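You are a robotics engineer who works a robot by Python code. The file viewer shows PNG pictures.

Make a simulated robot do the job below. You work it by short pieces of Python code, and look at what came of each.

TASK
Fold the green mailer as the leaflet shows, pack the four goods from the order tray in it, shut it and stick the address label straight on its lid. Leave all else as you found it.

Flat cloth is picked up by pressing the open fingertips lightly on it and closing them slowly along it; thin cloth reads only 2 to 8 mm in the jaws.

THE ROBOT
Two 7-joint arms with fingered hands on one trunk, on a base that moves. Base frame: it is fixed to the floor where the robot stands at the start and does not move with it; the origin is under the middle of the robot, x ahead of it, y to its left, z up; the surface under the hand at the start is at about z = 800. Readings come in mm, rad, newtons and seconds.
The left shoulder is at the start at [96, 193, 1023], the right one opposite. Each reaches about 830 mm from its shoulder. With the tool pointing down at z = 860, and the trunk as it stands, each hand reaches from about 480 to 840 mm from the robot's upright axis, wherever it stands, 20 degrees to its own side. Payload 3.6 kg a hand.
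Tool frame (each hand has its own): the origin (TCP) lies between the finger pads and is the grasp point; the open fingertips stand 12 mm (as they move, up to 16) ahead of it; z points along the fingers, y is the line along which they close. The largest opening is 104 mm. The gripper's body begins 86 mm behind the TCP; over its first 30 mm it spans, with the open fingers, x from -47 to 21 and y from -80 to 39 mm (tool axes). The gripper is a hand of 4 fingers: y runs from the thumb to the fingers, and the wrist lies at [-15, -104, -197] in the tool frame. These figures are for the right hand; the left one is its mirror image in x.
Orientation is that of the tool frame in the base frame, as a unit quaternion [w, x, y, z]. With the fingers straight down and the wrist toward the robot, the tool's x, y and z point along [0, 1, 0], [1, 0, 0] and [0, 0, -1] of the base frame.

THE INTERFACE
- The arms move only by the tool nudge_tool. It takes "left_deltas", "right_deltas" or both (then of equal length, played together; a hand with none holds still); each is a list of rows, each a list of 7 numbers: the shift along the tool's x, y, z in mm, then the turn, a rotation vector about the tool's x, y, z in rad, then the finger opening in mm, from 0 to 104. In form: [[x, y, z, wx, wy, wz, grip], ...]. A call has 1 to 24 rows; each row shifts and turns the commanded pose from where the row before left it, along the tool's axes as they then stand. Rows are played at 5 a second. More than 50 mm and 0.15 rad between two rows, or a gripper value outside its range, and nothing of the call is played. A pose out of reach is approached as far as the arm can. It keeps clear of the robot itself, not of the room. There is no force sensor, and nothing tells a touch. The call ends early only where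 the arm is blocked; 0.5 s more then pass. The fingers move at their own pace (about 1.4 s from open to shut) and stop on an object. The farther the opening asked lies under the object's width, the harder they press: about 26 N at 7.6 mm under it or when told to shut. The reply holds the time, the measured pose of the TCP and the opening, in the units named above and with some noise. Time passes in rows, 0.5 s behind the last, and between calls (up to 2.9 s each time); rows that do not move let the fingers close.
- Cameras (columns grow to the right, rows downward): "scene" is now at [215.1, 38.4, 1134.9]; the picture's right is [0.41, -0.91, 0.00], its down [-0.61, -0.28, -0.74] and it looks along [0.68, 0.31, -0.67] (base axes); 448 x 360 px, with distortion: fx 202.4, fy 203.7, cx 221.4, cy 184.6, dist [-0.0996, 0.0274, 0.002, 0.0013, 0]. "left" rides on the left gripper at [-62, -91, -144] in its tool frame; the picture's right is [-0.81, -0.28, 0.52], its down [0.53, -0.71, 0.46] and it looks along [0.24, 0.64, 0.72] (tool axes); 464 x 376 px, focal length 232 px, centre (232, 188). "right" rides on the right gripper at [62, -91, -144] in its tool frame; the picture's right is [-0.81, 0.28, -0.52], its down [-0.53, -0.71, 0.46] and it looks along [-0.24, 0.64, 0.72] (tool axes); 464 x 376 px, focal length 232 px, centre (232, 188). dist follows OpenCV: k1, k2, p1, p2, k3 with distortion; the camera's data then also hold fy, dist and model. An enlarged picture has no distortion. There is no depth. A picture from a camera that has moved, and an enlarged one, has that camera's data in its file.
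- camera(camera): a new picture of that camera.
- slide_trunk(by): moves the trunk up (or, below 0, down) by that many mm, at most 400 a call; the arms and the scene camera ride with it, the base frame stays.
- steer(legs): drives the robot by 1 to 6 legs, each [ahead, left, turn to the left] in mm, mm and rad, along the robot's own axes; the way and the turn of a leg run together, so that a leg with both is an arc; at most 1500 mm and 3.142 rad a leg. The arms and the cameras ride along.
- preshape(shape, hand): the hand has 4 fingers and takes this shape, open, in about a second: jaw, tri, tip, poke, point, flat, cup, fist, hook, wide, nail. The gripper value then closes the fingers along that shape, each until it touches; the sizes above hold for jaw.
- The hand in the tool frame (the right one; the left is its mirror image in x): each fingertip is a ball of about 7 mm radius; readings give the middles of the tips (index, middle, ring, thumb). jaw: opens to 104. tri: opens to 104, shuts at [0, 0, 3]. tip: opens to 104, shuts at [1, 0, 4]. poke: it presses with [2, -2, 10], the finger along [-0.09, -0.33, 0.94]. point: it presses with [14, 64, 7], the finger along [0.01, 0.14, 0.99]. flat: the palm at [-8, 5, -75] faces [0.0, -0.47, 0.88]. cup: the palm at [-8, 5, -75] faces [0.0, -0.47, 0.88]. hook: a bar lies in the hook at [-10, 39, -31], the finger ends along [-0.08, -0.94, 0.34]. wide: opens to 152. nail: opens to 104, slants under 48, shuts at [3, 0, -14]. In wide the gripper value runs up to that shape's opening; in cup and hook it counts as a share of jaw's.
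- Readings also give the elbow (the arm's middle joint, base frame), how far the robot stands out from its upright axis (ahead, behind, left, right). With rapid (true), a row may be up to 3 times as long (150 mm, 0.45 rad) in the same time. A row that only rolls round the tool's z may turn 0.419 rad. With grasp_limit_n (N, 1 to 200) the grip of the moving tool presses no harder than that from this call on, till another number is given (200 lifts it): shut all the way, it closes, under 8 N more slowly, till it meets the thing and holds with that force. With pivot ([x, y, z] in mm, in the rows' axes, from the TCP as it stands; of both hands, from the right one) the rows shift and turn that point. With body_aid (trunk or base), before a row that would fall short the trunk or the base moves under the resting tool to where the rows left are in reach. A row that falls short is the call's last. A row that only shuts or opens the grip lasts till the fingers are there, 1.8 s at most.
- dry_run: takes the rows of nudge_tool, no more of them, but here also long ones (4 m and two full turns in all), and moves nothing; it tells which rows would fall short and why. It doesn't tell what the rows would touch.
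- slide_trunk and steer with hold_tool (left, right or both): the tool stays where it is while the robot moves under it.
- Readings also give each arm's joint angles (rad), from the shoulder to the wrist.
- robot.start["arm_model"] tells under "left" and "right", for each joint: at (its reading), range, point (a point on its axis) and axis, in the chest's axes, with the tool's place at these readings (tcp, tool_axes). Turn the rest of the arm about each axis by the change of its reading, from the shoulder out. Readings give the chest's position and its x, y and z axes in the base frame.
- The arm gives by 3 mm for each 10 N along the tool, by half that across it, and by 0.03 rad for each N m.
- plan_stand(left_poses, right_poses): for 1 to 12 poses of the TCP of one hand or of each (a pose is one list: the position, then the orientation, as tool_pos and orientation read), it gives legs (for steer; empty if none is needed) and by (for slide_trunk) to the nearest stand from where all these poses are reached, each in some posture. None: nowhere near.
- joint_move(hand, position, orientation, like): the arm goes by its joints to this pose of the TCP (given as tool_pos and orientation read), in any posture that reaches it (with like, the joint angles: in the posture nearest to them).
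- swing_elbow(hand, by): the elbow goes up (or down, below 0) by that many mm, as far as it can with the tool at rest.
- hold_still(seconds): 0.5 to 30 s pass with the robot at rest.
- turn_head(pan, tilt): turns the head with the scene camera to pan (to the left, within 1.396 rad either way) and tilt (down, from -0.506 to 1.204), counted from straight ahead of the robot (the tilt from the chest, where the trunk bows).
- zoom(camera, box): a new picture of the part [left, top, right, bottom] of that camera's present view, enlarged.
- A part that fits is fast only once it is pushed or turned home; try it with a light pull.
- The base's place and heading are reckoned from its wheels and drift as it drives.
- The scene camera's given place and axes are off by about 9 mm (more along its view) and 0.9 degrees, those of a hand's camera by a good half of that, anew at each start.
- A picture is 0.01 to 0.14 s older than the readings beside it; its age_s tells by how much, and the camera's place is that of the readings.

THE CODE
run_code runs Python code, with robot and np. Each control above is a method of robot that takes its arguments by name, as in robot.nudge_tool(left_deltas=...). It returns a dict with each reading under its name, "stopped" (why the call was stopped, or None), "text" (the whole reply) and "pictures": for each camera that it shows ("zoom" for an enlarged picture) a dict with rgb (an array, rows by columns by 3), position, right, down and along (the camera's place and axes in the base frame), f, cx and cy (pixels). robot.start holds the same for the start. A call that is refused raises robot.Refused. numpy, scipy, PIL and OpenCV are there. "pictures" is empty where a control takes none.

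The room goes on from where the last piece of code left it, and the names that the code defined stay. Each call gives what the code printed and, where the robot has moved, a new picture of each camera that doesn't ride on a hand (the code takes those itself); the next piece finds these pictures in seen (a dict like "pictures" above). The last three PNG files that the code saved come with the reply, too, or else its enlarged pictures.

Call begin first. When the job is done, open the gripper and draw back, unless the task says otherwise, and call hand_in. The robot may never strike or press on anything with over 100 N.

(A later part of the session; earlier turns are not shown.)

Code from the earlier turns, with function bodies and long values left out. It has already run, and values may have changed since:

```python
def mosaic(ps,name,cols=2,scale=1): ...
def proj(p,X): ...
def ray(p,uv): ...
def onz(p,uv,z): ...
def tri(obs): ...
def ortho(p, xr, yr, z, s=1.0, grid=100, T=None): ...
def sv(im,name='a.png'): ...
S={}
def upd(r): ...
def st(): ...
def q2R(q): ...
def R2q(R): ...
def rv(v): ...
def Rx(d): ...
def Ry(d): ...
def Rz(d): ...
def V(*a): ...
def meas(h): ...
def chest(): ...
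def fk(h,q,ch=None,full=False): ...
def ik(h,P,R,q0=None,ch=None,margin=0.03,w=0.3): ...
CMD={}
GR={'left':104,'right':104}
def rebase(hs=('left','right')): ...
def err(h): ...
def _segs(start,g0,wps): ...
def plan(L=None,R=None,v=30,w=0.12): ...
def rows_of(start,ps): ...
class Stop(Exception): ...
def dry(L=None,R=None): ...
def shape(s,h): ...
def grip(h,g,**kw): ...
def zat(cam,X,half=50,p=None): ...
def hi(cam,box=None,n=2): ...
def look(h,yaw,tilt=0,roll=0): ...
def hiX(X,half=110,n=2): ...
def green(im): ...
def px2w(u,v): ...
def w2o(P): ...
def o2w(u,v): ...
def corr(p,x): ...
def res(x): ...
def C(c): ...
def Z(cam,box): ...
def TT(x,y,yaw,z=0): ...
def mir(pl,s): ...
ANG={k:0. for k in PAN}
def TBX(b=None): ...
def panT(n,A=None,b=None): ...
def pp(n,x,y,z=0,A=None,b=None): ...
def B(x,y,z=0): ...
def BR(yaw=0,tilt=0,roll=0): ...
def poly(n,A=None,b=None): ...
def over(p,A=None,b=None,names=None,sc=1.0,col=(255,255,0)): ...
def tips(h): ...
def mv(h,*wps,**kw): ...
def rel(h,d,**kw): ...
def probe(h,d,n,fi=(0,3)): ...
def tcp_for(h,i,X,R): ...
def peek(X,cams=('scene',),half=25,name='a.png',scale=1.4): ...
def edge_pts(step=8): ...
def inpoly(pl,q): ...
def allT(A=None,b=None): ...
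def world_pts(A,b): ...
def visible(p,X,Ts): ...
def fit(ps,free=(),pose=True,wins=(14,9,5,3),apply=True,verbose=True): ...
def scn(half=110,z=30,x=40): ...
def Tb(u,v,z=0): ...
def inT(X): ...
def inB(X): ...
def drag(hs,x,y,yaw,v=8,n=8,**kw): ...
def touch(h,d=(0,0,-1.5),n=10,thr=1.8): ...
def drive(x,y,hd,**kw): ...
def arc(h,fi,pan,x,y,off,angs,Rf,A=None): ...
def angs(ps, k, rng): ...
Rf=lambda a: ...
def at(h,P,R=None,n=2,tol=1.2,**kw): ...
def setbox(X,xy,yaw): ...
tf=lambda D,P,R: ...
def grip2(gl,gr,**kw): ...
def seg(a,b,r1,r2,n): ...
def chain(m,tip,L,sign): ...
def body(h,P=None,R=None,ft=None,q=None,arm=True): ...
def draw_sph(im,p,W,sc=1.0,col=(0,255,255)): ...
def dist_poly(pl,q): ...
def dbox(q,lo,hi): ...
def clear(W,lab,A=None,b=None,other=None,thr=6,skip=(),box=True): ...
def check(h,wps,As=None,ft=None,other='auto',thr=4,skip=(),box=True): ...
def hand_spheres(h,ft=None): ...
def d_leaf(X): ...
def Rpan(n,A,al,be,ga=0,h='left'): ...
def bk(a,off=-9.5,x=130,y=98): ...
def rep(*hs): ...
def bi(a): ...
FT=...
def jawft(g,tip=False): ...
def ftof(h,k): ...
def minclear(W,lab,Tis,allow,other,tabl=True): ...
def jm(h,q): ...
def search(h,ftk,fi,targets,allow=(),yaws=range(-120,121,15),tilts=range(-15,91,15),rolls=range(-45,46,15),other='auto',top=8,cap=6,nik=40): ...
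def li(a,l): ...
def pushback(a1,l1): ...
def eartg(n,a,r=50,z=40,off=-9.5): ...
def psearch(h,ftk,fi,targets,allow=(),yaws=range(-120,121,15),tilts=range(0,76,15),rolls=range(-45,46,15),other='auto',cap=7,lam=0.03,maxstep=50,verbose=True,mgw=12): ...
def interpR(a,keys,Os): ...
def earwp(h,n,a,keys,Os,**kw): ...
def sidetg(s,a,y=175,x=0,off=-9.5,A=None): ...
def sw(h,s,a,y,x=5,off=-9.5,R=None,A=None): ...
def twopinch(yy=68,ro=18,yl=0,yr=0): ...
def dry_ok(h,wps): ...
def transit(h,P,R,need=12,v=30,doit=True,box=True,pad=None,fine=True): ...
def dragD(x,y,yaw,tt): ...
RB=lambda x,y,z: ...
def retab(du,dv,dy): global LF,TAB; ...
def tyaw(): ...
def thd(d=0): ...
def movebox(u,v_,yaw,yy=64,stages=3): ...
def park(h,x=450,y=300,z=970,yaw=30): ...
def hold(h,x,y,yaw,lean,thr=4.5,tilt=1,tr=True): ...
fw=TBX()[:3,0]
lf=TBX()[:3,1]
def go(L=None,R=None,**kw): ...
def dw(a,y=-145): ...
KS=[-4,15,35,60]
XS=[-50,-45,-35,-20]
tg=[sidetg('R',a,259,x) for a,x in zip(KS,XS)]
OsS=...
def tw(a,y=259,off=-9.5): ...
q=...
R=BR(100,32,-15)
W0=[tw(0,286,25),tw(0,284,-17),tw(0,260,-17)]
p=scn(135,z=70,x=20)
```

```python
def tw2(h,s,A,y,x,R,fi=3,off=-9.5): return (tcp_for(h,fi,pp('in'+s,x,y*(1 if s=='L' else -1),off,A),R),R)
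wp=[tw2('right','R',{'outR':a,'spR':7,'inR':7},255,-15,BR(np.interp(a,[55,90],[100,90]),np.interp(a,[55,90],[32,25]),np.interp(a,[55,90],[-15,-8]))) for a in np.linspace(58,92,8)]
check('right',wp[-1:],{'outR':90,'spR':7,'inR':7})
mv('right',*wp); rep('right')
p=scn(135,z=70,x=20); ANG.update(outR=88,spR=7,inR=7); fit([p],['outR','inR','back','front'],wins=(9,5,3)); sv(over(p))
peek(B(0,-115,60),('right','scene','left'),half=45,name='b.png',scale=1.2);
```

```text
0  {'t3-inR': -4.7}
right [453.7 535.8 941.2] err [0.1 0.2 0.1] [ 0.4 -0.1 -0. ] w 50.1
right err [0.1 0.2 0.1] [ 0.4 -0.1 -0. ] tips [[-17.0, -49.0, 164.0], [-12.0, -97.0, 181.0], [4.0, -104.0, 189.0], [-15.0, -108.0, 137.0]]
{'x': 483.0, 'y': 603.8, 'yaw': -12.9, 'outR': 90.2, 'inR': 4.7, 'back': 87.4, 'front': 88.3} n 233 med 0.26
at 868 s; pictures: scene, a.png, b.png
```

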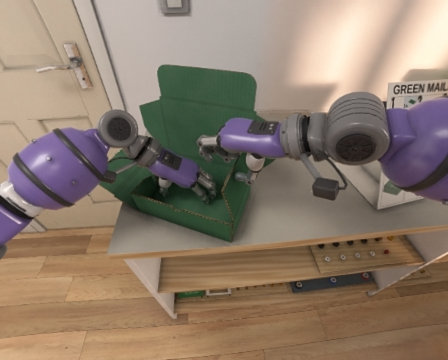

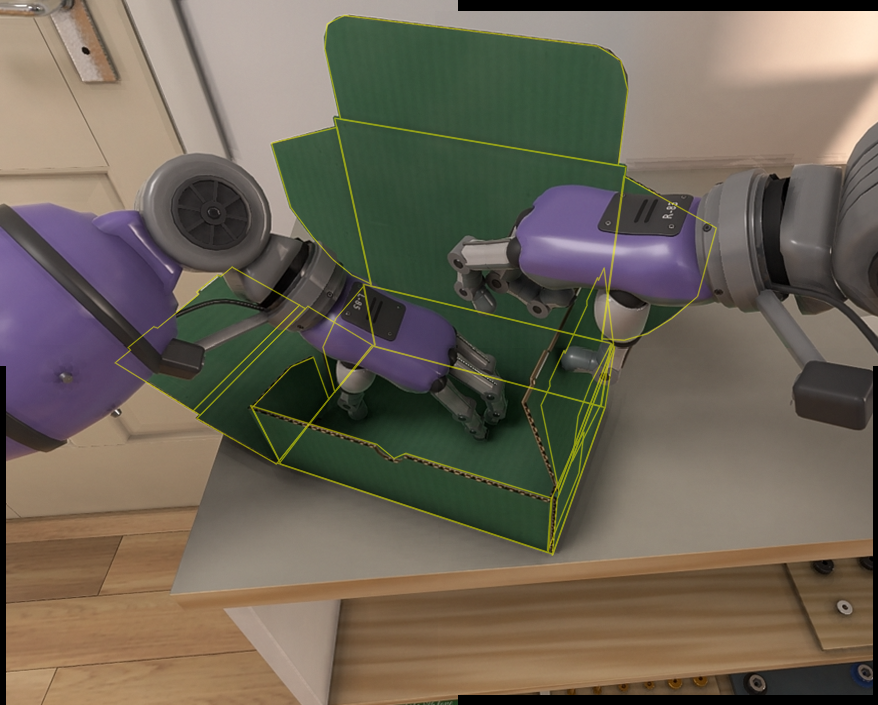

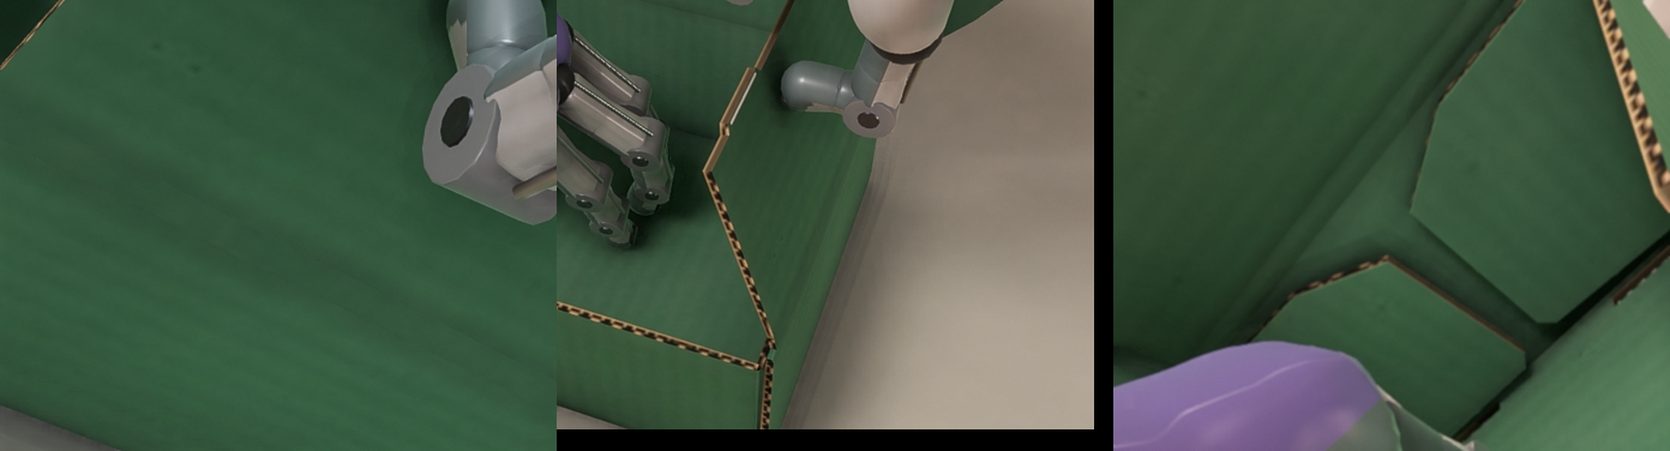

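```python
mv('right',*wp[::-1][1:],tw(48,258),tw(48,258,-25))
mv('right',(CMD['right'][0]-lf*45+V(0,0,30),),v=20)
p=scn(135,z=70,x=20); ANG.update(spR=0,inR=0); angs([p],'outR',np.arange(40,90,1.)); fit([p],['outR','inR','back','front'],wins=(7,5,3)); sv(over(p))
rel('left',(0,0,20),quiet=True); grip('left',50)
hold('left',-8,84,-80,10,thr=5,tr=False)
shape('jaw','right'); grip('right',56)
def rollkeys(h,s,x0=-8):
    sy=1 if s=='L' else -1; yaw=-90*sy; out=[]
    for o,ph,ti,g,zt in [(ANG['out'+s]-4,0,45,56,None),(76,5,45,56,None),(90,15,45,56,None),(90,35,45,62,None),(90,55,43,68,None),(90,75,40,74,None),(90,90,0,0,42),(90,105,0,0,40),(90,120,0,0,37),(90,135,0,0,34),(90,148,0,0,31),(90,160,0,0,28),(90,170,0,0,26),(90,178,0,0,25)]:
        A={'out'+s:o,'sp'+s:ph/2,'in'+s:ph/2}; Pf=pp('in'+s,x0,250*sy,-9,A)
        if zt is not None:
            Pt=B(x0,128*sy,zt); d=Pf-Pt; L_=np.linalg.norm(d); ti=np.degrees(np.arcsin(d[2]/L_)); g=L_-13
        R=BR(yaw,ti,0); ft=ftof(h,jawft(g)); ref=ft[1].copy(); ref[0]=ft[1][0]*0.5
        out.append((Pf-R@ref,R,g,A,ti))
    return out
RK=rollkeys('right','R'); q=S['right_joint angles']; oth=body('left')[0]
for P_,R_,g,A,ti in RK:
    q,e=ik('right',P_,R_,q); W,lab=body('right',P_,R_,hand_spheres('right',jawft(g)),q)
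    print(round(A['outR']),A['spR']*2,'g %.0f tilt %.0f ik %.0f q6 %.2f'%(g,ti,e,q[5]),clear(W,lab,A,other=oth,thr=3),clear(W,lab,box=False,thr=30,skip=('table',)))
```

```text
right [411.8 427.4 909.7] err [0.6 0.8 2.1] [ 0.1  0.  -0.2] w 50.1
right [400.9 384.9 938.9] err [-0.2  2.1  1.3] [-0.   0.  -0.1] w 50.1
outR 62.0 score 11.2 median 4.2
{'x': 483.1, 'y': 604.2, 'yaw': -12.9, 'outR': 61.2, 'inR': -0.4, 'back': 87.3, 'front': 88.3} n 330 med 0.37
[array([-3., 19., 13.]), array([14., 21., 16.]), array([29., 24., 22.]), array([-8., 84., 13.])]
0  {}
1  {}
left [490.5 654.4 826.5] err [-1.  -0.6 -0.2] [-0.1 -0.  -0.2] w 49.2
left [491.9 654.9 818.2] err [ 0.4 -0.1 -0.5] [ 0.1 -0.   0.1] w 49.2
left touch -0.5 [-1.5, 0.7, 2.0, 2.7, 4.2, 5.8] tips z [810.6 814.1 820.5 812.1] cmd [491.5 655.  809.7]
57 0.0 g 56 tilt 45 ik 0 q6 -0.62 {'f0-inR': -8.2, 'f1-inR': -9.2, 'f2-inR': -6.7, 't0-inR': -4.4, 't1-inR': -4.8, 't2-inR': -3.8} {}
76 5.0 g 56 tilt 45 ik 0 q6 -0.53 {'f0-inR': -0.4, 'f1-inR': -1.5, 'f2-inR': 1.7, 't0-inR': -0.4, 't1-inR': -1.0, 't2-inR': 1.6} {}
90 15.0 g 56 tilt 45 ik 0 q6 -0.46 {'t0-inR': -0.3, 't1-inR': -0.5} {}
90 35.0 g 62 tilt 45 ik 0 q6 -0.44 {'t0-inR': -0.3, 't1-inR': -0.5} {}
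90 55.0 g 68 tilt 43 ik 0 q6 -0.43 {'t0-inR': -0.3, 't1-inR': -0.5} {}
90 75.0 g 74 tilt 40 ik 0 q6 -0.45 {'t0-inR': -0.3, 't1-inR': -0.5} {}
90 90.0 g 67 tilt 34 ik 0 q6 -0.52 {'t3-feR': 2.3, 't3-outR': 0.7, 't0-inR': -0.3, 't1-inR': -0.5} {}
90 105.0 g 62 tilt 25 ik 0 q6 -0.65 {'t3-feR': 2.2, 't3-outR': 0.5, 't0-inR': -0.3, 't1-inR': -0.5, 't2-inR': 2.7} {}
90 120.0 g 55 tilt 17 ik 0 q6 -0.77 {'t3-feR': 2.0, 't3-outR': 0.4, 't0-inR': -0.4, 't1-inR': -0.5, 't2-inR': 2.3} {}
90 135.0 g 47 tilt 10 ik 0 q6 -0.89 {'t3-feR': 1.9, 't3-outR': 0.2, 't0-inR': -0.4, 't1-inR': -0.5, 't2-inR': 1.9} {}
90 148.0 g 38 tilt 4 ik 0 q6 -0.98 {'t3-feR': 1.7, 't3-outR': 0.1, 't0-inR': -0.4, 't1-inR': -0.5, 't2-inR': 1.5} {}
90 160.0 g 29 tilt -1 ik 0 q6 -1.04 {'t3-feR': 1.6, 't3-outR': -0.0, 't0-inR': -0.4, 't1-inR': -0.5, 't2-inR': 1.0} {}
90 170.0 g 21 tilt -5 ik 0 q6 -1.10 {'t3-feR': 1.6, 't3-outR': -0.1, 't0-inR': -0.4, 't1-inR': -0.5, 't2-inR': 0.6} {}
90 178.0 g 14 tilt -10 ik 0 q6 -1.16 {'t3-feR': 1.5, 't1-beR': 2.6, 't2-beR': 1.1, 't3-outR': -0.2, 't0-inR': -0.5, 't1-inR': -0.5, 't2-inR': 0.3} {}
at 886 s; pictures: scene, a.png
```

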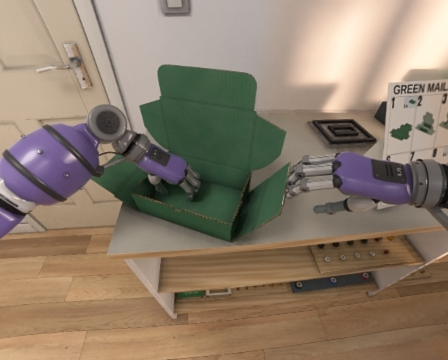

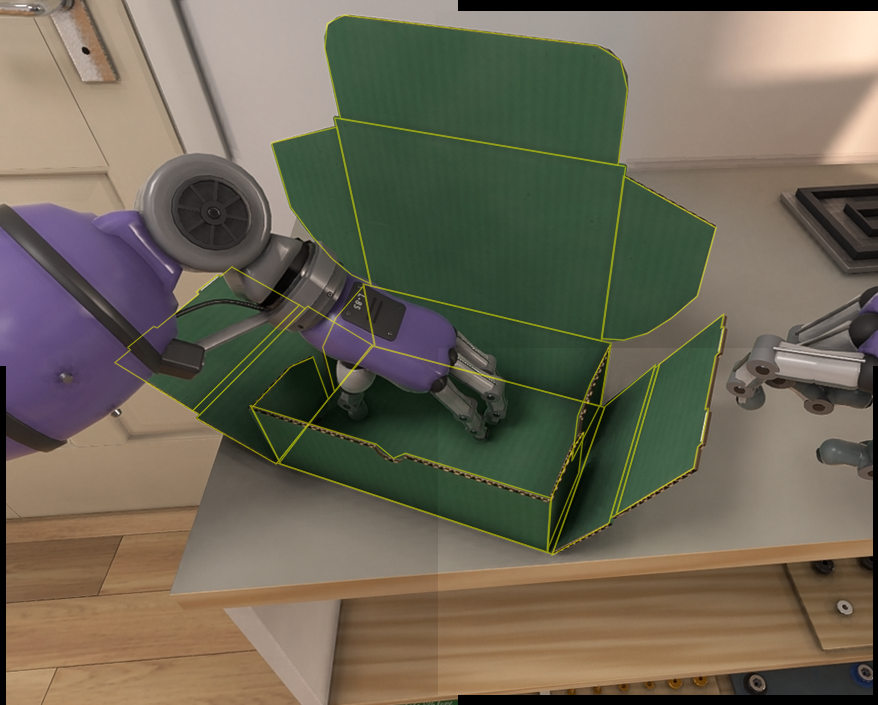

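```python
def seq(h,keys,v=5,w=0.06):
    ps=plan(**{('L' if h=='left' else 'R'):[k[:3] for k in keys]},v=v,w=w)[h]; g=GR[h]; out=[]
    for i,(p_,R_,g_) in enumerate(ps):
        if abs(g_-g)>=3.2: g=g_
        out.append((p_,R_,g))
    return out
k0=RK[0]
transit('right',k0[0]-lf*32,k0[1])
mv('right',*seq('right',RK[:6])); rep()
p=scn(135,z=70,x=20); ANG.update(outR=90,spR=36,inR=36); fit([p],['outR','spR','inR','back','front'],wins=(9,5,3)); sv(over(p))
peek(B(0,-100,60),('right','scene','left'),half=45,name='b.png',scale=1.2);
```

```text
WARN right [0.761, 1.351, -0.517, 1.997, 2.831, -0.675, -1.721]
  WARN right [0.759, 1.354, -0.518, 1.998, 2.833, -0.674, -1.723]
  WARN right [0.74, 1.344, -0.482, 1.993, 2.8, -0.695, -1.682]
right at [412.7 358.7 884.9] [-0.   1.4 -0.4] [ 0.4 -0.1  0.2]
right [448.2 508.8 877.3] err [1.  0.9 1. ] [ 0.4  0.1 -0.2] w 75.2
left err [0.4 0.  6.9] [ 0.9 -0.4 -0.2] tips [[-3.0, 19.0, 10.0], [14.0, 21.0, 14.0], [29.0, 24.0, 20.0], [-8.0, 84.0, 12.0]]
right err [1.  0.9 1. ] [ 0.4  0.1 -0.2] tips [[-18.0, -65.0, 101.0], [-1.0, -63.0, 103.0], [15.0, -67.0, 105.0], [-13.0, -133.0, 44.0]]
{'x': 482.9, 'y': 603.9, 'yaw': -12.9, 'outR': 89.9, 'spR': -3.6, 'inR': 77.7, 'back': 87.3, 'front': 88.3} n 270 med 0.32
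at 899 s; pictures: scene, a.png, b.png
```

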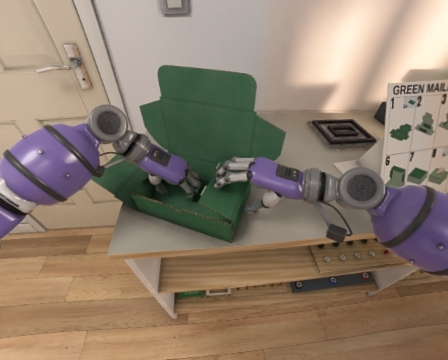

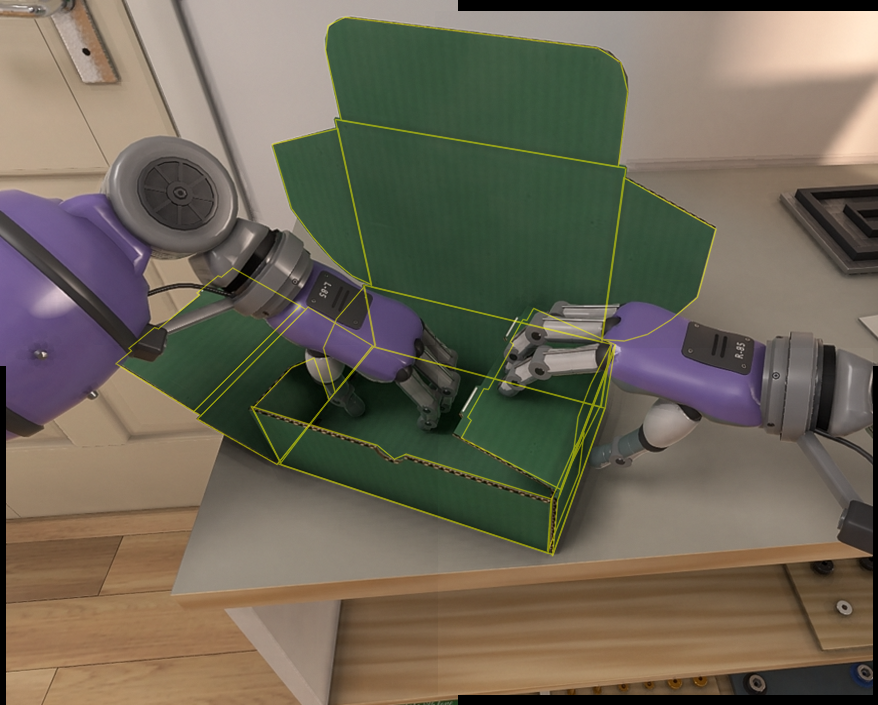

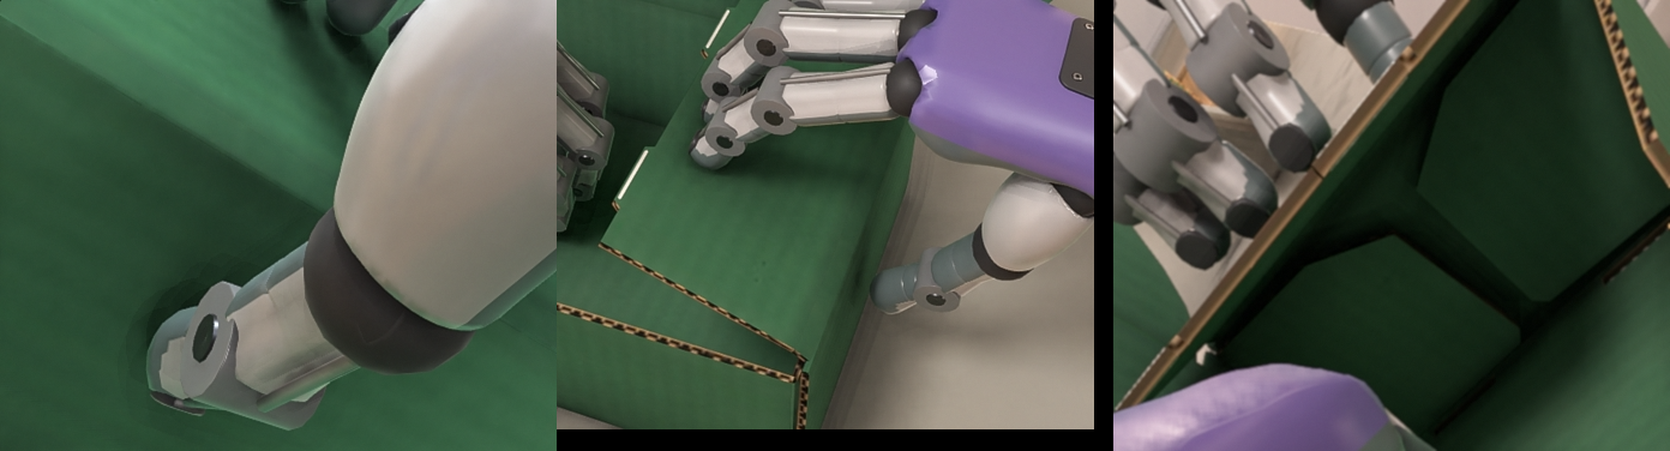

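```python
mv('right',*seq('right',RK[6:10],v=4)); rep(); print(S['right_width'])
p=scn(135,z=70,x=20); ANG.update(outR=90,spR=50,inR=80); fit([p,hi('left')],['outR','spR','inR','back','front'],wins=(9,5,3)); sv(over(p))
peek(B(0,-100,50),('right','scene','left'),half=45,name='b.png',scale=1.2);
```

```text
right [448.3 512.1 845.4] err [0.5 1.5 1.2] [ 0.1 -0.3 -0.3] w 44.4
left err [0.2 0.1 7.1] [ 0.5 -0.4 -0.1] tips [[-3.0, 20.0, 11.0], [14.0, 22.0, 14.0], [29.0, 24.0, 20.0], [-8.0, 84.0, 12.0]]
right err [0.5 1.5 1.2] [ 0.1 -0.3 -0.3] tips [[-18.0, -70.0, 44.0], [-2.0, -67.0, 47.0], [13.0, -71.0, 48.0], [-14.0, -125.0, 36.0]]
44.4
{'x': 483.6, 'y': 604.4, 'yaw': -12.9, 'outR': 90.0, 'spR': 65.3, 'inR': 74.3, 'back': 87.2, 'front': 88.1} n 443 med 0.4
at 902 s; pictures: scene, a.png, b.png
```

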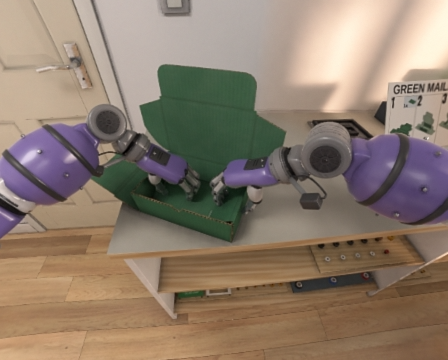

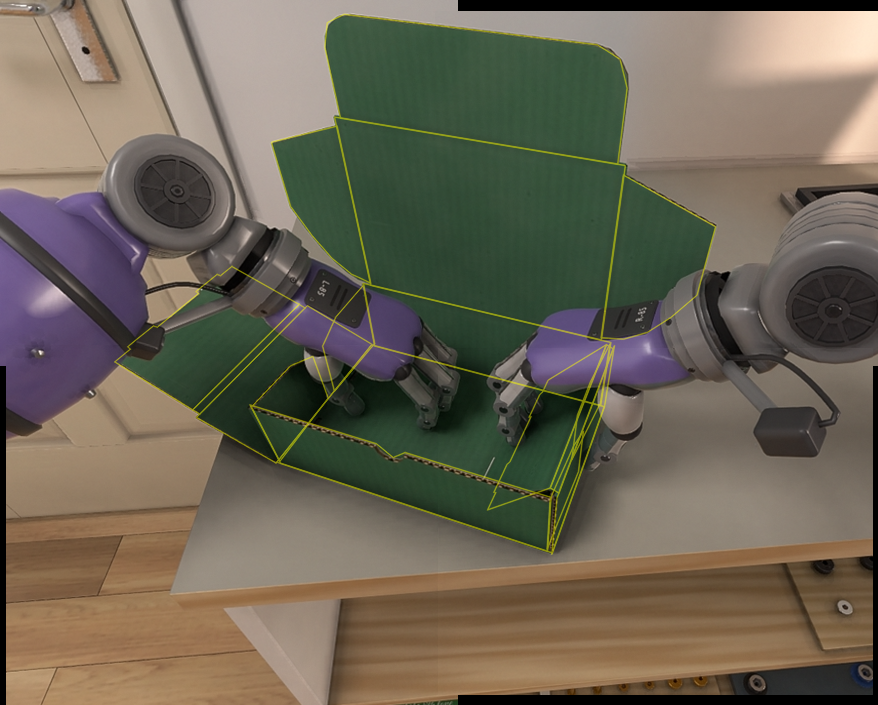

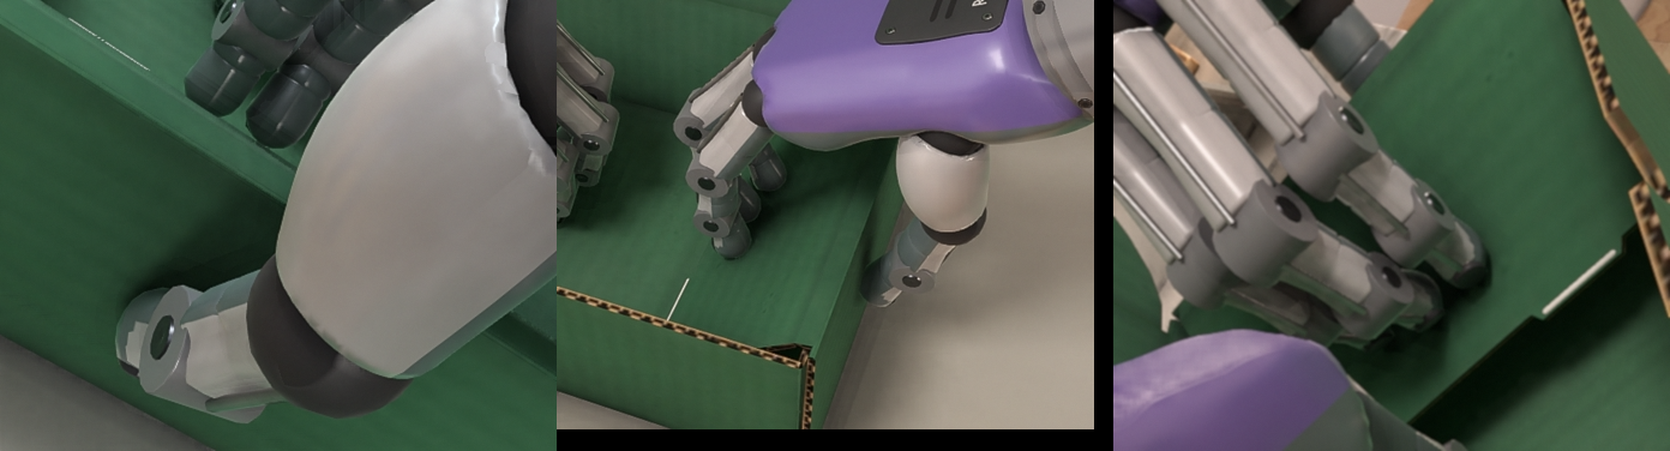

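```python
mv('right',*seq('right',RK[10:12],v=3),grasp_limit_n=20); rep('right'); print(S['right_width'])
a=zat('left',B(30,-105,15),60); a2=zat('scene',B(0,-105,30),35)
mv('right',*seq('right',RK[12:],v=3)); rep('right'); print(S['right_width'])
b=zat('left',B(30,-105,15),60); b2=zat('scene',B(0,-105,30),35)
mosaic([a,a2,b,b2],'a.png',scale=1.4)
```

```text
right [446.1 502.9 835. ] err [-0.  -0.2  2.2] [ 0.1 -0.1 -0.3] w 28.9
right err [-0.  -0.2  2.2] [ 0.1 -0.1 -0.3] tips [[-19.0, -89.0, 30.0], [-3.0, -87.0, 30.0], [13.0, -87.0, 33.0], [-14.0, -125.0, 32.0]]
28.9
right [446.2 499.6 834.1] err [1.7 3.5 6.3] [ 1.1 -0.5 -0.3] w 23.4
right err [1.7 3.5 6.3] [ 1.1 -0.5 -0.3] tips [[-19.0, -94.0, 26.0], [-2.0, -92.0, 28.0], [14.0, -94.0, 31.0], [-13.0, -129.0, 34.0]]
23.4
at 905 s; pictures: scene, a.png
```

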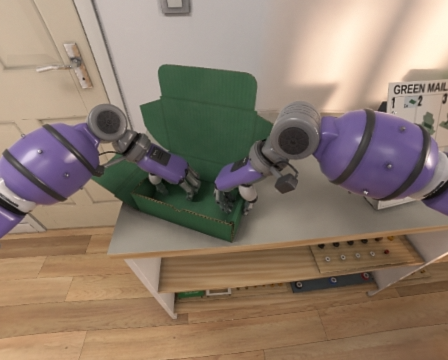

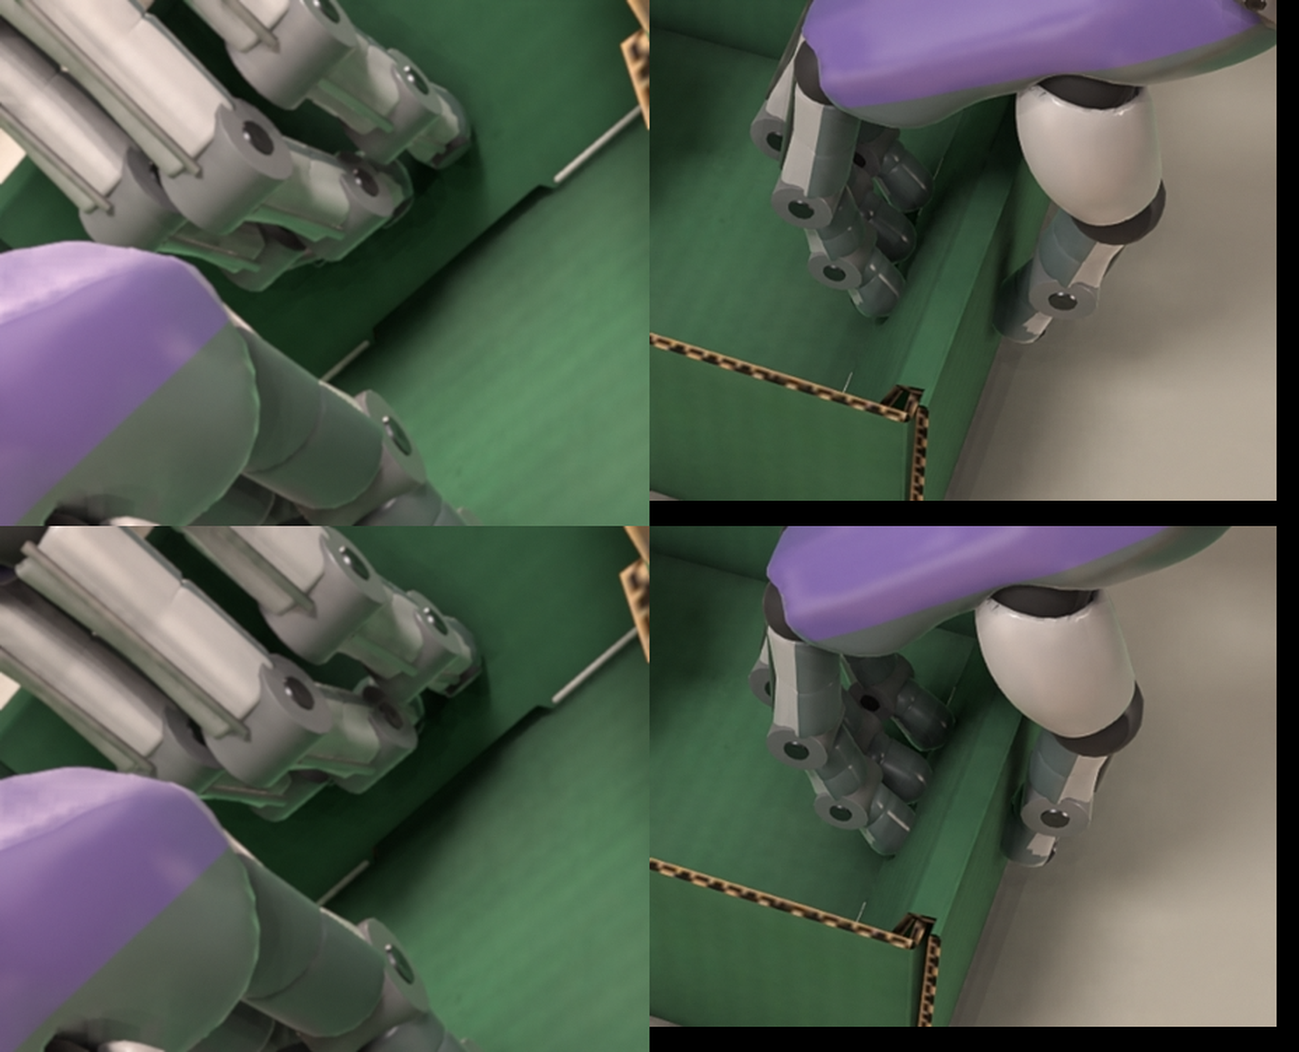

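```python
for i in range(4):
    rel('right',(0,0,2.5),quiet=True); print(S['right_width'],end=' '); rep('right')
a=zat('left',B(30,-105,15),60); a2=zat('scene',B(0,-105,30),35)
mosaic([a,a2],'a.png',scale=1.4)
```

```text
23.1 right err [1.6 3.3 4. ] [ 1.1 -0.5 -0.3] tips [[-19.0, -94.0, 27.0], [-2.0, -92.0, 27.0], [14.0, -94.0, 31.0], [-13.0, -129.0, 34.0]]
23.0 right err [1.3 2.5 1.5] [ 0.9 -0.4 -0.1] tips [[-19.0, -95.0, 27.0], [-2.0, -93.0, 27.0], [13.0, -95.0, 31.0], [-13.0, -130.0, 34.0]]
22.6 right err [ 1.1  2.4 -0.6] [ 0.7 -0.3 -0.2] tips [[-19.0, -95.0, 27.0], [-2.0, -93.0, 27.0], [13.0, -95.0, 31.0], [-13.0, -130.0, 34.0]]
22.5 right err [ 0.8  2.4 -2.1] [ 0.7 -0.3 -0.2] tips [[-19.0, -95.0, 27.0], [-2.0, -93.0, 28.0], [13.0, -95.0, 32.0], [-15.0, -128.0, 35.0]]
at 907 s; pictures: scene, a.png
```

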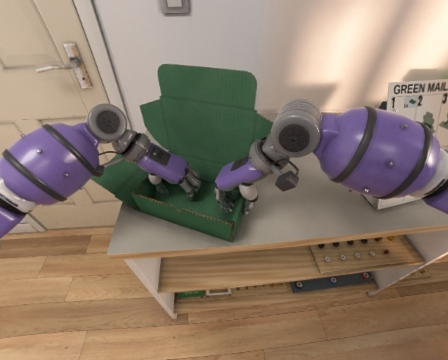

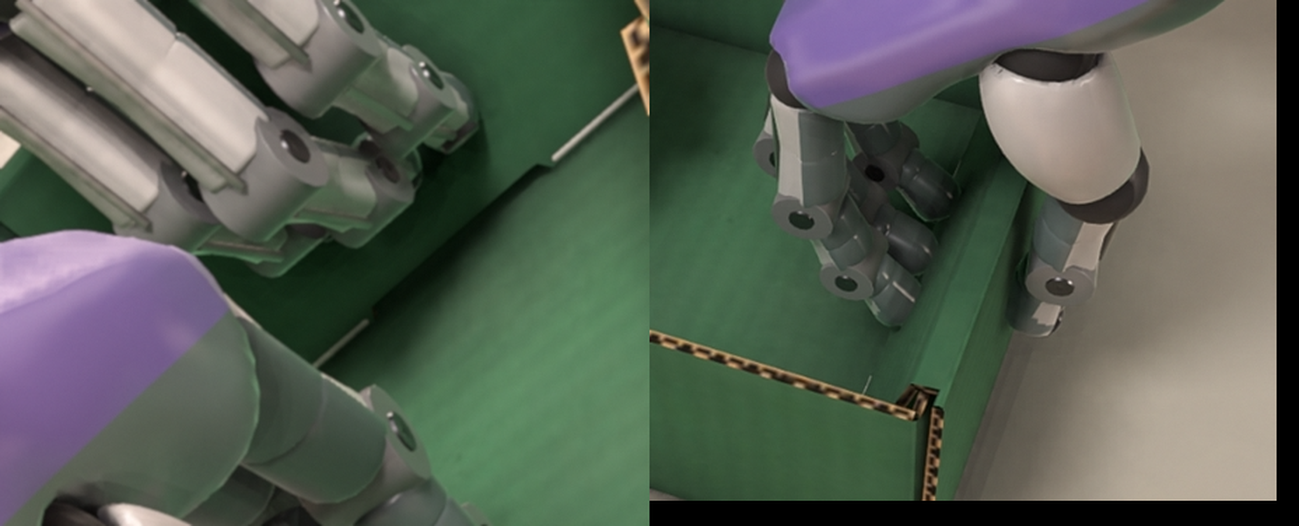

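```python
a=zat('scene',B(-74,-116,70),12); b=zat('left',B(-38,-96,2),22); c=zat('right',B(-70,-118,70),25); d=zat('left',B(-70,-112,66),30)
mosaic([a,b,c,d],'a.png',scale=1.4)
print(inB(a['position']),inB(b['position']),inB(c['position']))
SB=b; SA=a
```

```text
[-286.622 -166.818  394.799] [-108.4    133.074  143.483] [ -78.345 -181.787  190.772]
at 907 s; pictures: a.png
```

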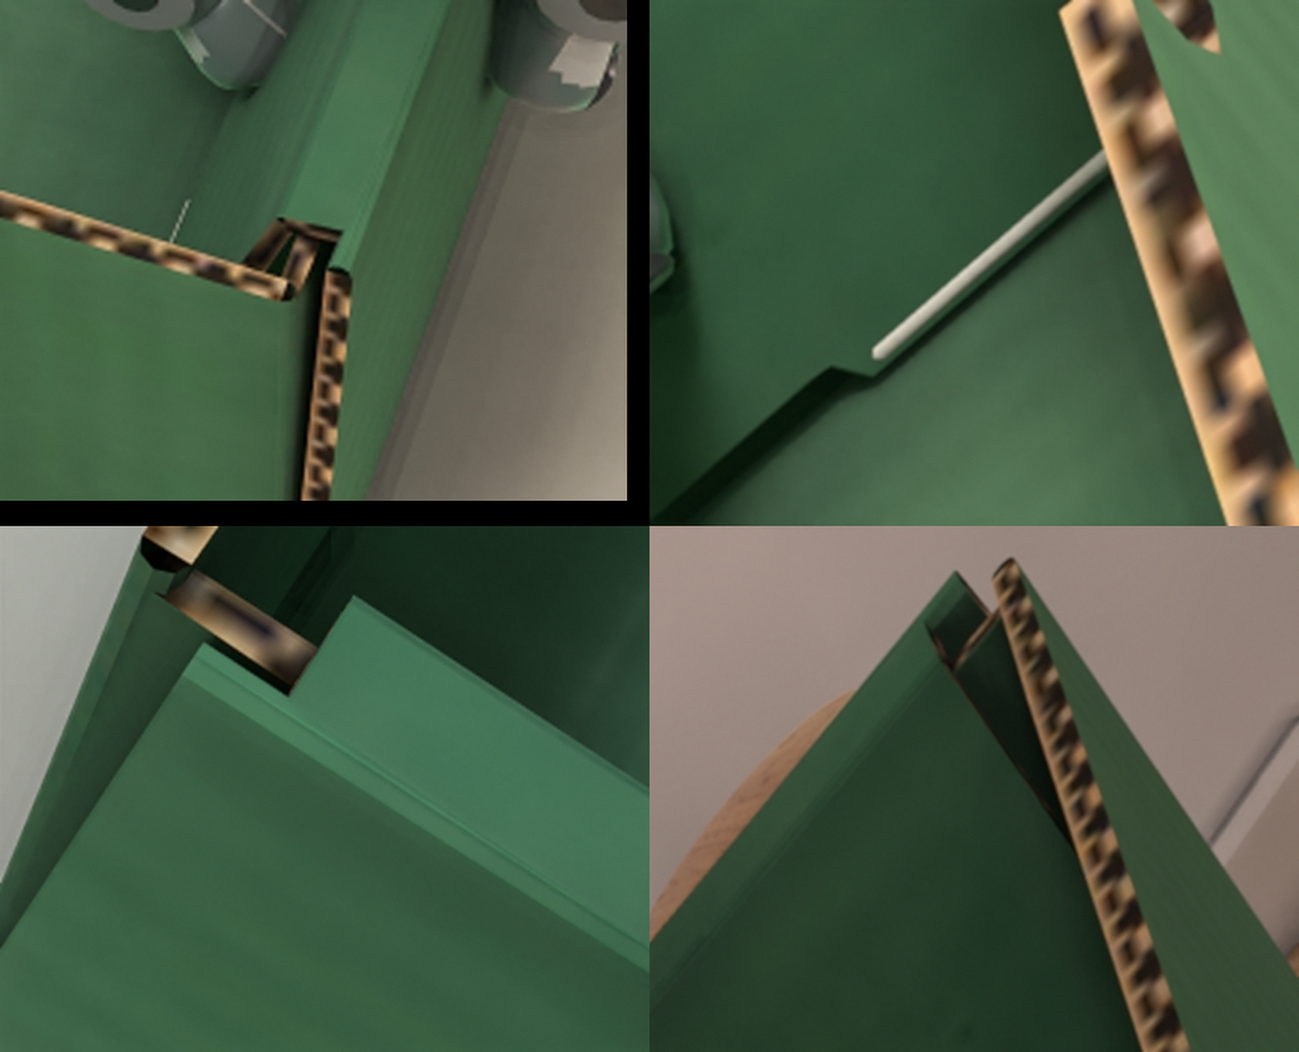

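```python
def pinchpose(h,s,yf,zf,ti,g,x0=-8):
    sy=1 if s=='L' else -1; R=BR(-90*sy,ti,0); ft=ftof(h,jawft(g)); ref=ft[1].copy(); ref[0]*=0.5
    return (B(x0,yf*sy,zf)-R@ref,R,g)
k=pinchpose('right','R',83,15,-20,37)
A={'outR':90,'spR':80,'inR':80}
print(clear(*body('right',k[0],k[1],hand_spheres('right',jawft(37)),ik('right',k[0],k[1])[0]),A,other=body('left')[0],thr=5),ik('right',k[0],k[1]))
mv('right',(CMD['right'][0]+lf*3.5+V(0,0,-2),None,38),(None,None,38),(None,None,38),quiet=True); rep('right')
mv('right',(k[0],k[1],38),v=3,w=0.04); rep('right')
a=zat('left',B(30,-105,15),60); a2=zat('scene',B(0,-105,30),35); mosaic([a,a2],'a.png',scale=1.4)
```

```text
{'f3-feR': 4.7, 't3-feR': 3.2, 'f3-outR': 0.7, 't3-outR': 1.6, 'f3-spR': 1.4, 't0-inR': -2.1, 't1-inR': -2.2, 't2-inR': 0.5} (array([ 1.942,  0.514, -1.443,  1.739,  1.405, -1.329, -0.017]), 7.051562795311905e-05)
right err [ 0.1  0.6 -0.1] [ 0.3 -0.2 -0.2] tips [[-20.0, -84.0, 26.0], [-2.0, -85.0, 27.0], [12.0, -85.0, 30.0], [-14.0, -137.0, 36.0]]
right [446.4 503.2 828.7] err [-0.6 -1.6  0.2] [ 0.3 -0.2 -0.3] w 37.2
right err [-0.6 -1.6  0.2] [ 0.3 -0.2 -0.3] tips [[-19.0, -86.0, 17.0], [-3.0, -85.0, 16.0], [14.0, -86.0, 20.0], [-13.0, -130.0, 32.0]]
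at 909 s; pictures: scene, a.png
```

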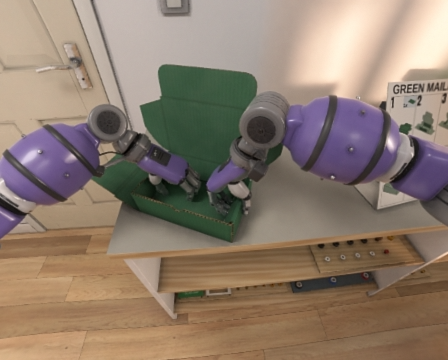

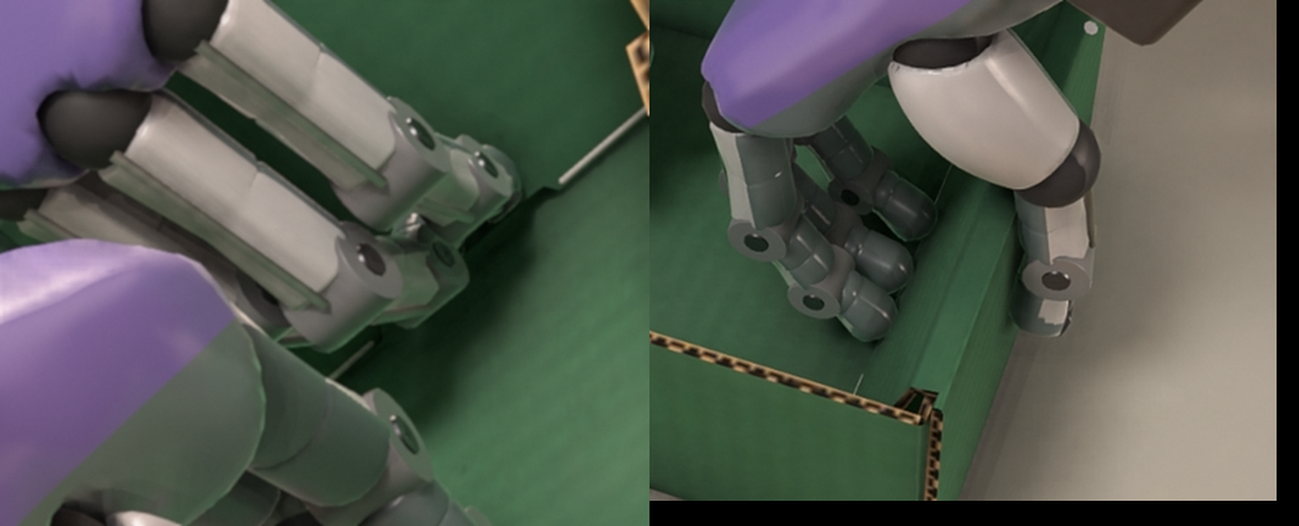

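```python
for g,dy in [(30,1.0),(23,3.0),(16,2.5),(6,1.5)]:
    mv('right',(CMD['right'][0]-lf*dy,None,g),(None,None,g),(None,None,g),quiet=True,grasp_limit_n=200); print(g,S['right_width'],end=' '); rep('right')
a=zat('left',B(30,-105,15),60); a2=zat('scene',B(0,-105,30),35); mosaic([a,a2],'a.png',scale=1.4)
```

```text
30 31.1 right err [-0.7 -0.9  0.4] [ 0.5 -0.4 -0.1] tips [[-20.0, -89.0, 18.0], [-3.0, -89.0, 17.0], [14.0, -90.0, 20.0], [-14.0, -129.0, 33.0]]
23 22.2 right err [-0.2 -1.   1.8] [ 0.3 -0.2 -0.3] tips [[-19.0, -97.0, 21.0], [-3.0, -96.0, 22.0], [14.0, -98.0, 25.0], [-13.0, -126.0, 33.0]]
16 15.4 right err [-0.3 -0.9  0.9] [-0.1 -0.1 -0.4] tips [[-20.0, -104.0, 22.0], [-2.0, -103.0, 22.0], [14.0, -102.0, 25.0], [-14.0, -123.0, 31.0]]
6 13.4 right err [-0.1  0.7  0.9] [ 0.3 -0.2 -0.3] tips [[-19.0, -105.0, 22.0], [-3.0, -104.0, 22.0], [14.0, -103.0, 25.0], [-14.0, -123.0, 31.0]]
at 914 s; pictures: scene, a.png
```

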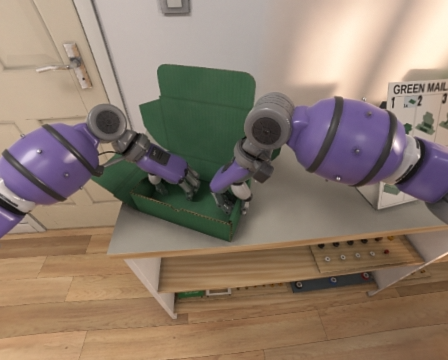

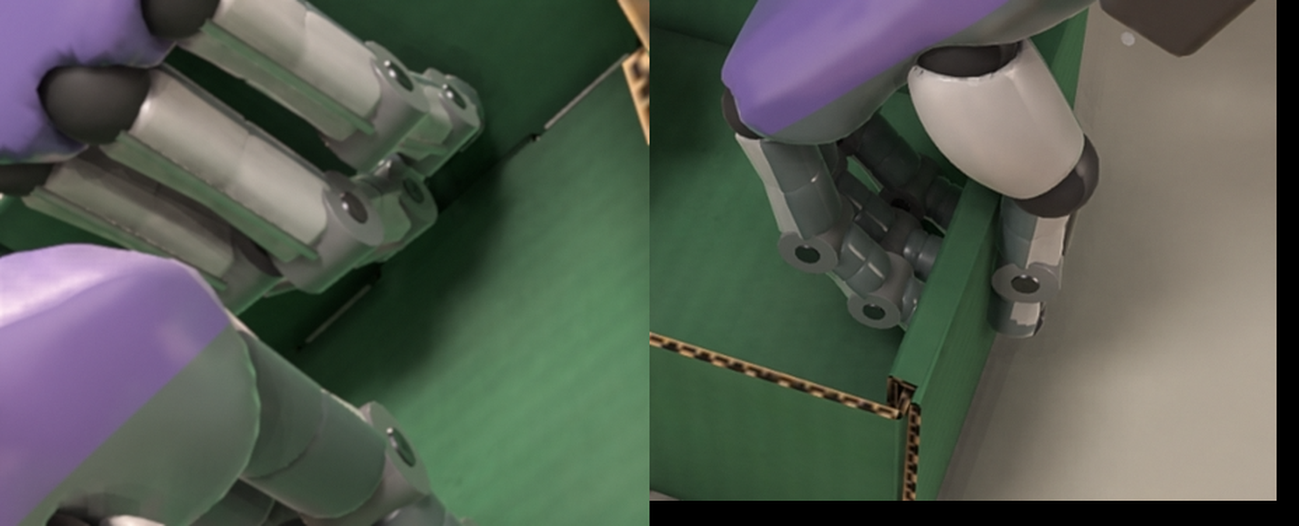

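```python
mv('right',(None,None,40),(None,None,40),(None,None,40),(None,None,40),quiet=True)
mv('right',(CMD['right'][0]+V(0,0,30),BR(90,-5)),(CMD['right'][0]+V(0,0,95)-fw*10,BR(80,0)),v=10)
a=zat('left',B(0,-112,5),45); a2=zat('scene',B(0,-105,30),40); mosaic([a,a2],'b.png',scale=1.4)
p=scn(135,z=70,x=20); ANG.update(outR=90,spR=90,inR=90); fit([p,hi('left')],['outR','back','front'],wins=(7,5,3)); sv(over(p))
```

```text
right [437.7 499.9 923.6] err [2.2 0.6 0.1] [-0.   0.  -0.2] w 40.6
{'x': 483.8, 'y': 606.9, 'yaw': -13.0, 'outR': 89.0, 'back': 86.8, 'front': 88.0} n 487 med 0.45
at 919 s; pictures: scene, b.png, a.png
```

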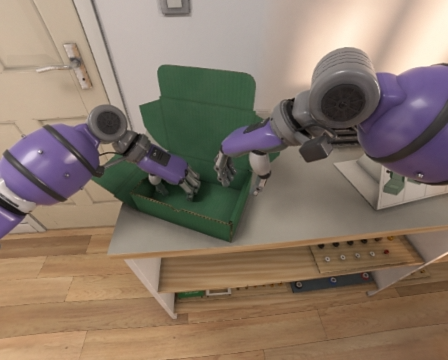

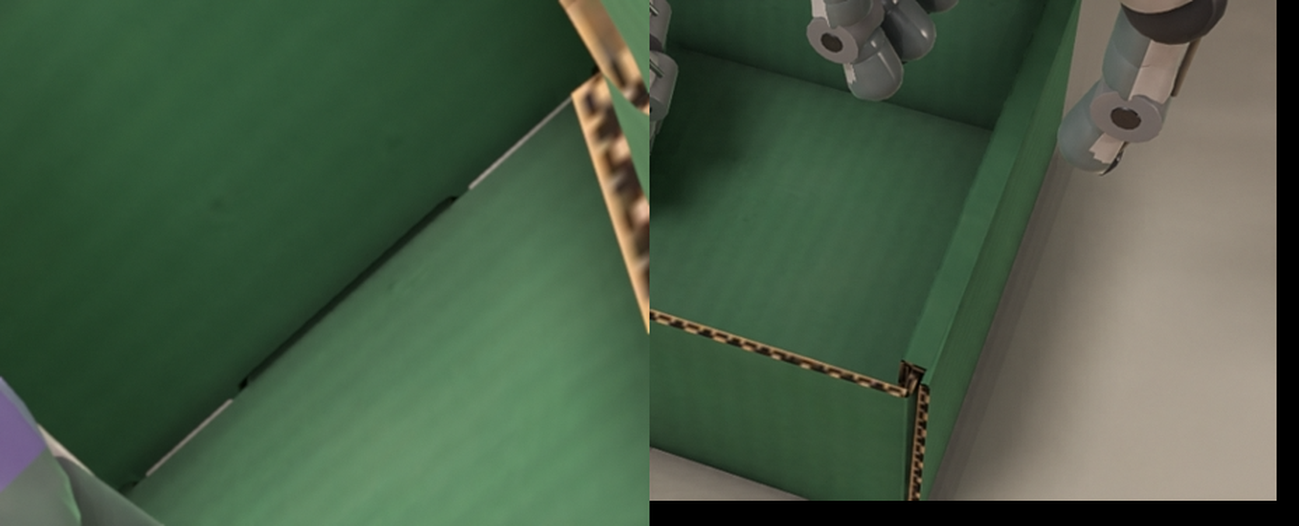

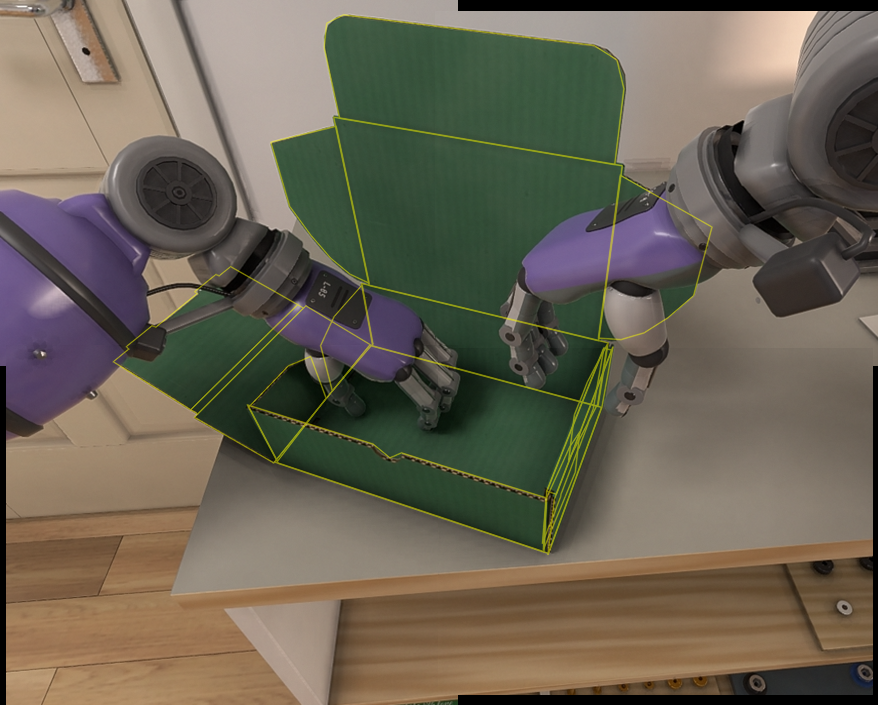

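```python
mv('left',(CMD['left'][0]+V(0,0,95),),v=15); grip2(44,44)
park('right',430,300,980); park('left',430,330,980)
t=Tb(-470,-200); drive(t[0],t[1],thd(0))
p=scn(125,z=60,x=20); fit([p],['outL','front','back'],wins=(14,9,5,3))
movebox(140,-190,15); park('left',430,330,980); park('right',430,300,980)
t=Tb(-400,-175); drive(t[0],t[1],thd(-3))
p=scn(135,z=60,x=20); fit([p],['outL','front','back'],wins=(14,9,5,3)); fit([p],['outL','front','back','feL','beL','lid'],wins=(5,3)); sv(over(p))
```

```text
left [492.1 653.7 904. ] err [ 0.6 -1.3 -0.7] [ 0.1 -0.  -0.1] w 49.8
robot [-99.1, 465.9, 0.205] None
{'x': 482.7, 'y': 605.4, 'yaw': -12.9, 'outL': 24.8, 'front': 88.3, 'back': 87.0} n 351 med 0.32
left at [420.1 684.8 909.4] [-0.1 -0.6  1.5] [ 0.1  0.4 -0.2]
right at [391.5 560.1 908.8] [-0.2 -0.5  0.9] [-0.1 -0.1  0.3]
left [419.7 684.1 853.9] err [-0.5 -1.3  1. ] [0.  0.1 0. ] w 43.9
right [389.7 560.4 852. ] err [-2.  -0.2 -0.9] [-0.1 -0.1  0.3] w 43.9
(0.8, 0.1)
left [394.5 628.8 913.6] err [-1.3  0.   0.7] [-0.1 -0.1 -0.4] w 42.0
right [451.7 515.2 912.8] err [-1.9  0.7 -0.1] [ 0.  -0.1 -0.1] w 42.9
robot [-34.0, 515.3, 0.158] None
{'x': 493.4, 'y': 607.6, 'yaw': 26.0, 'outL': 24.7, 'front': 88.2, 'back': 86.3} n 369 med 0.35
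{'x': 493.4, 'y': 607.7, 'yaw': 26.0, 'outL': 24.8, 'front': 88.1, 'back': 86.8, 'feL': 88.9, 'beL': 92.0, 'lid': 2.4} n 371 med 0.33
at 954 s; pictures: scene, a.png
```

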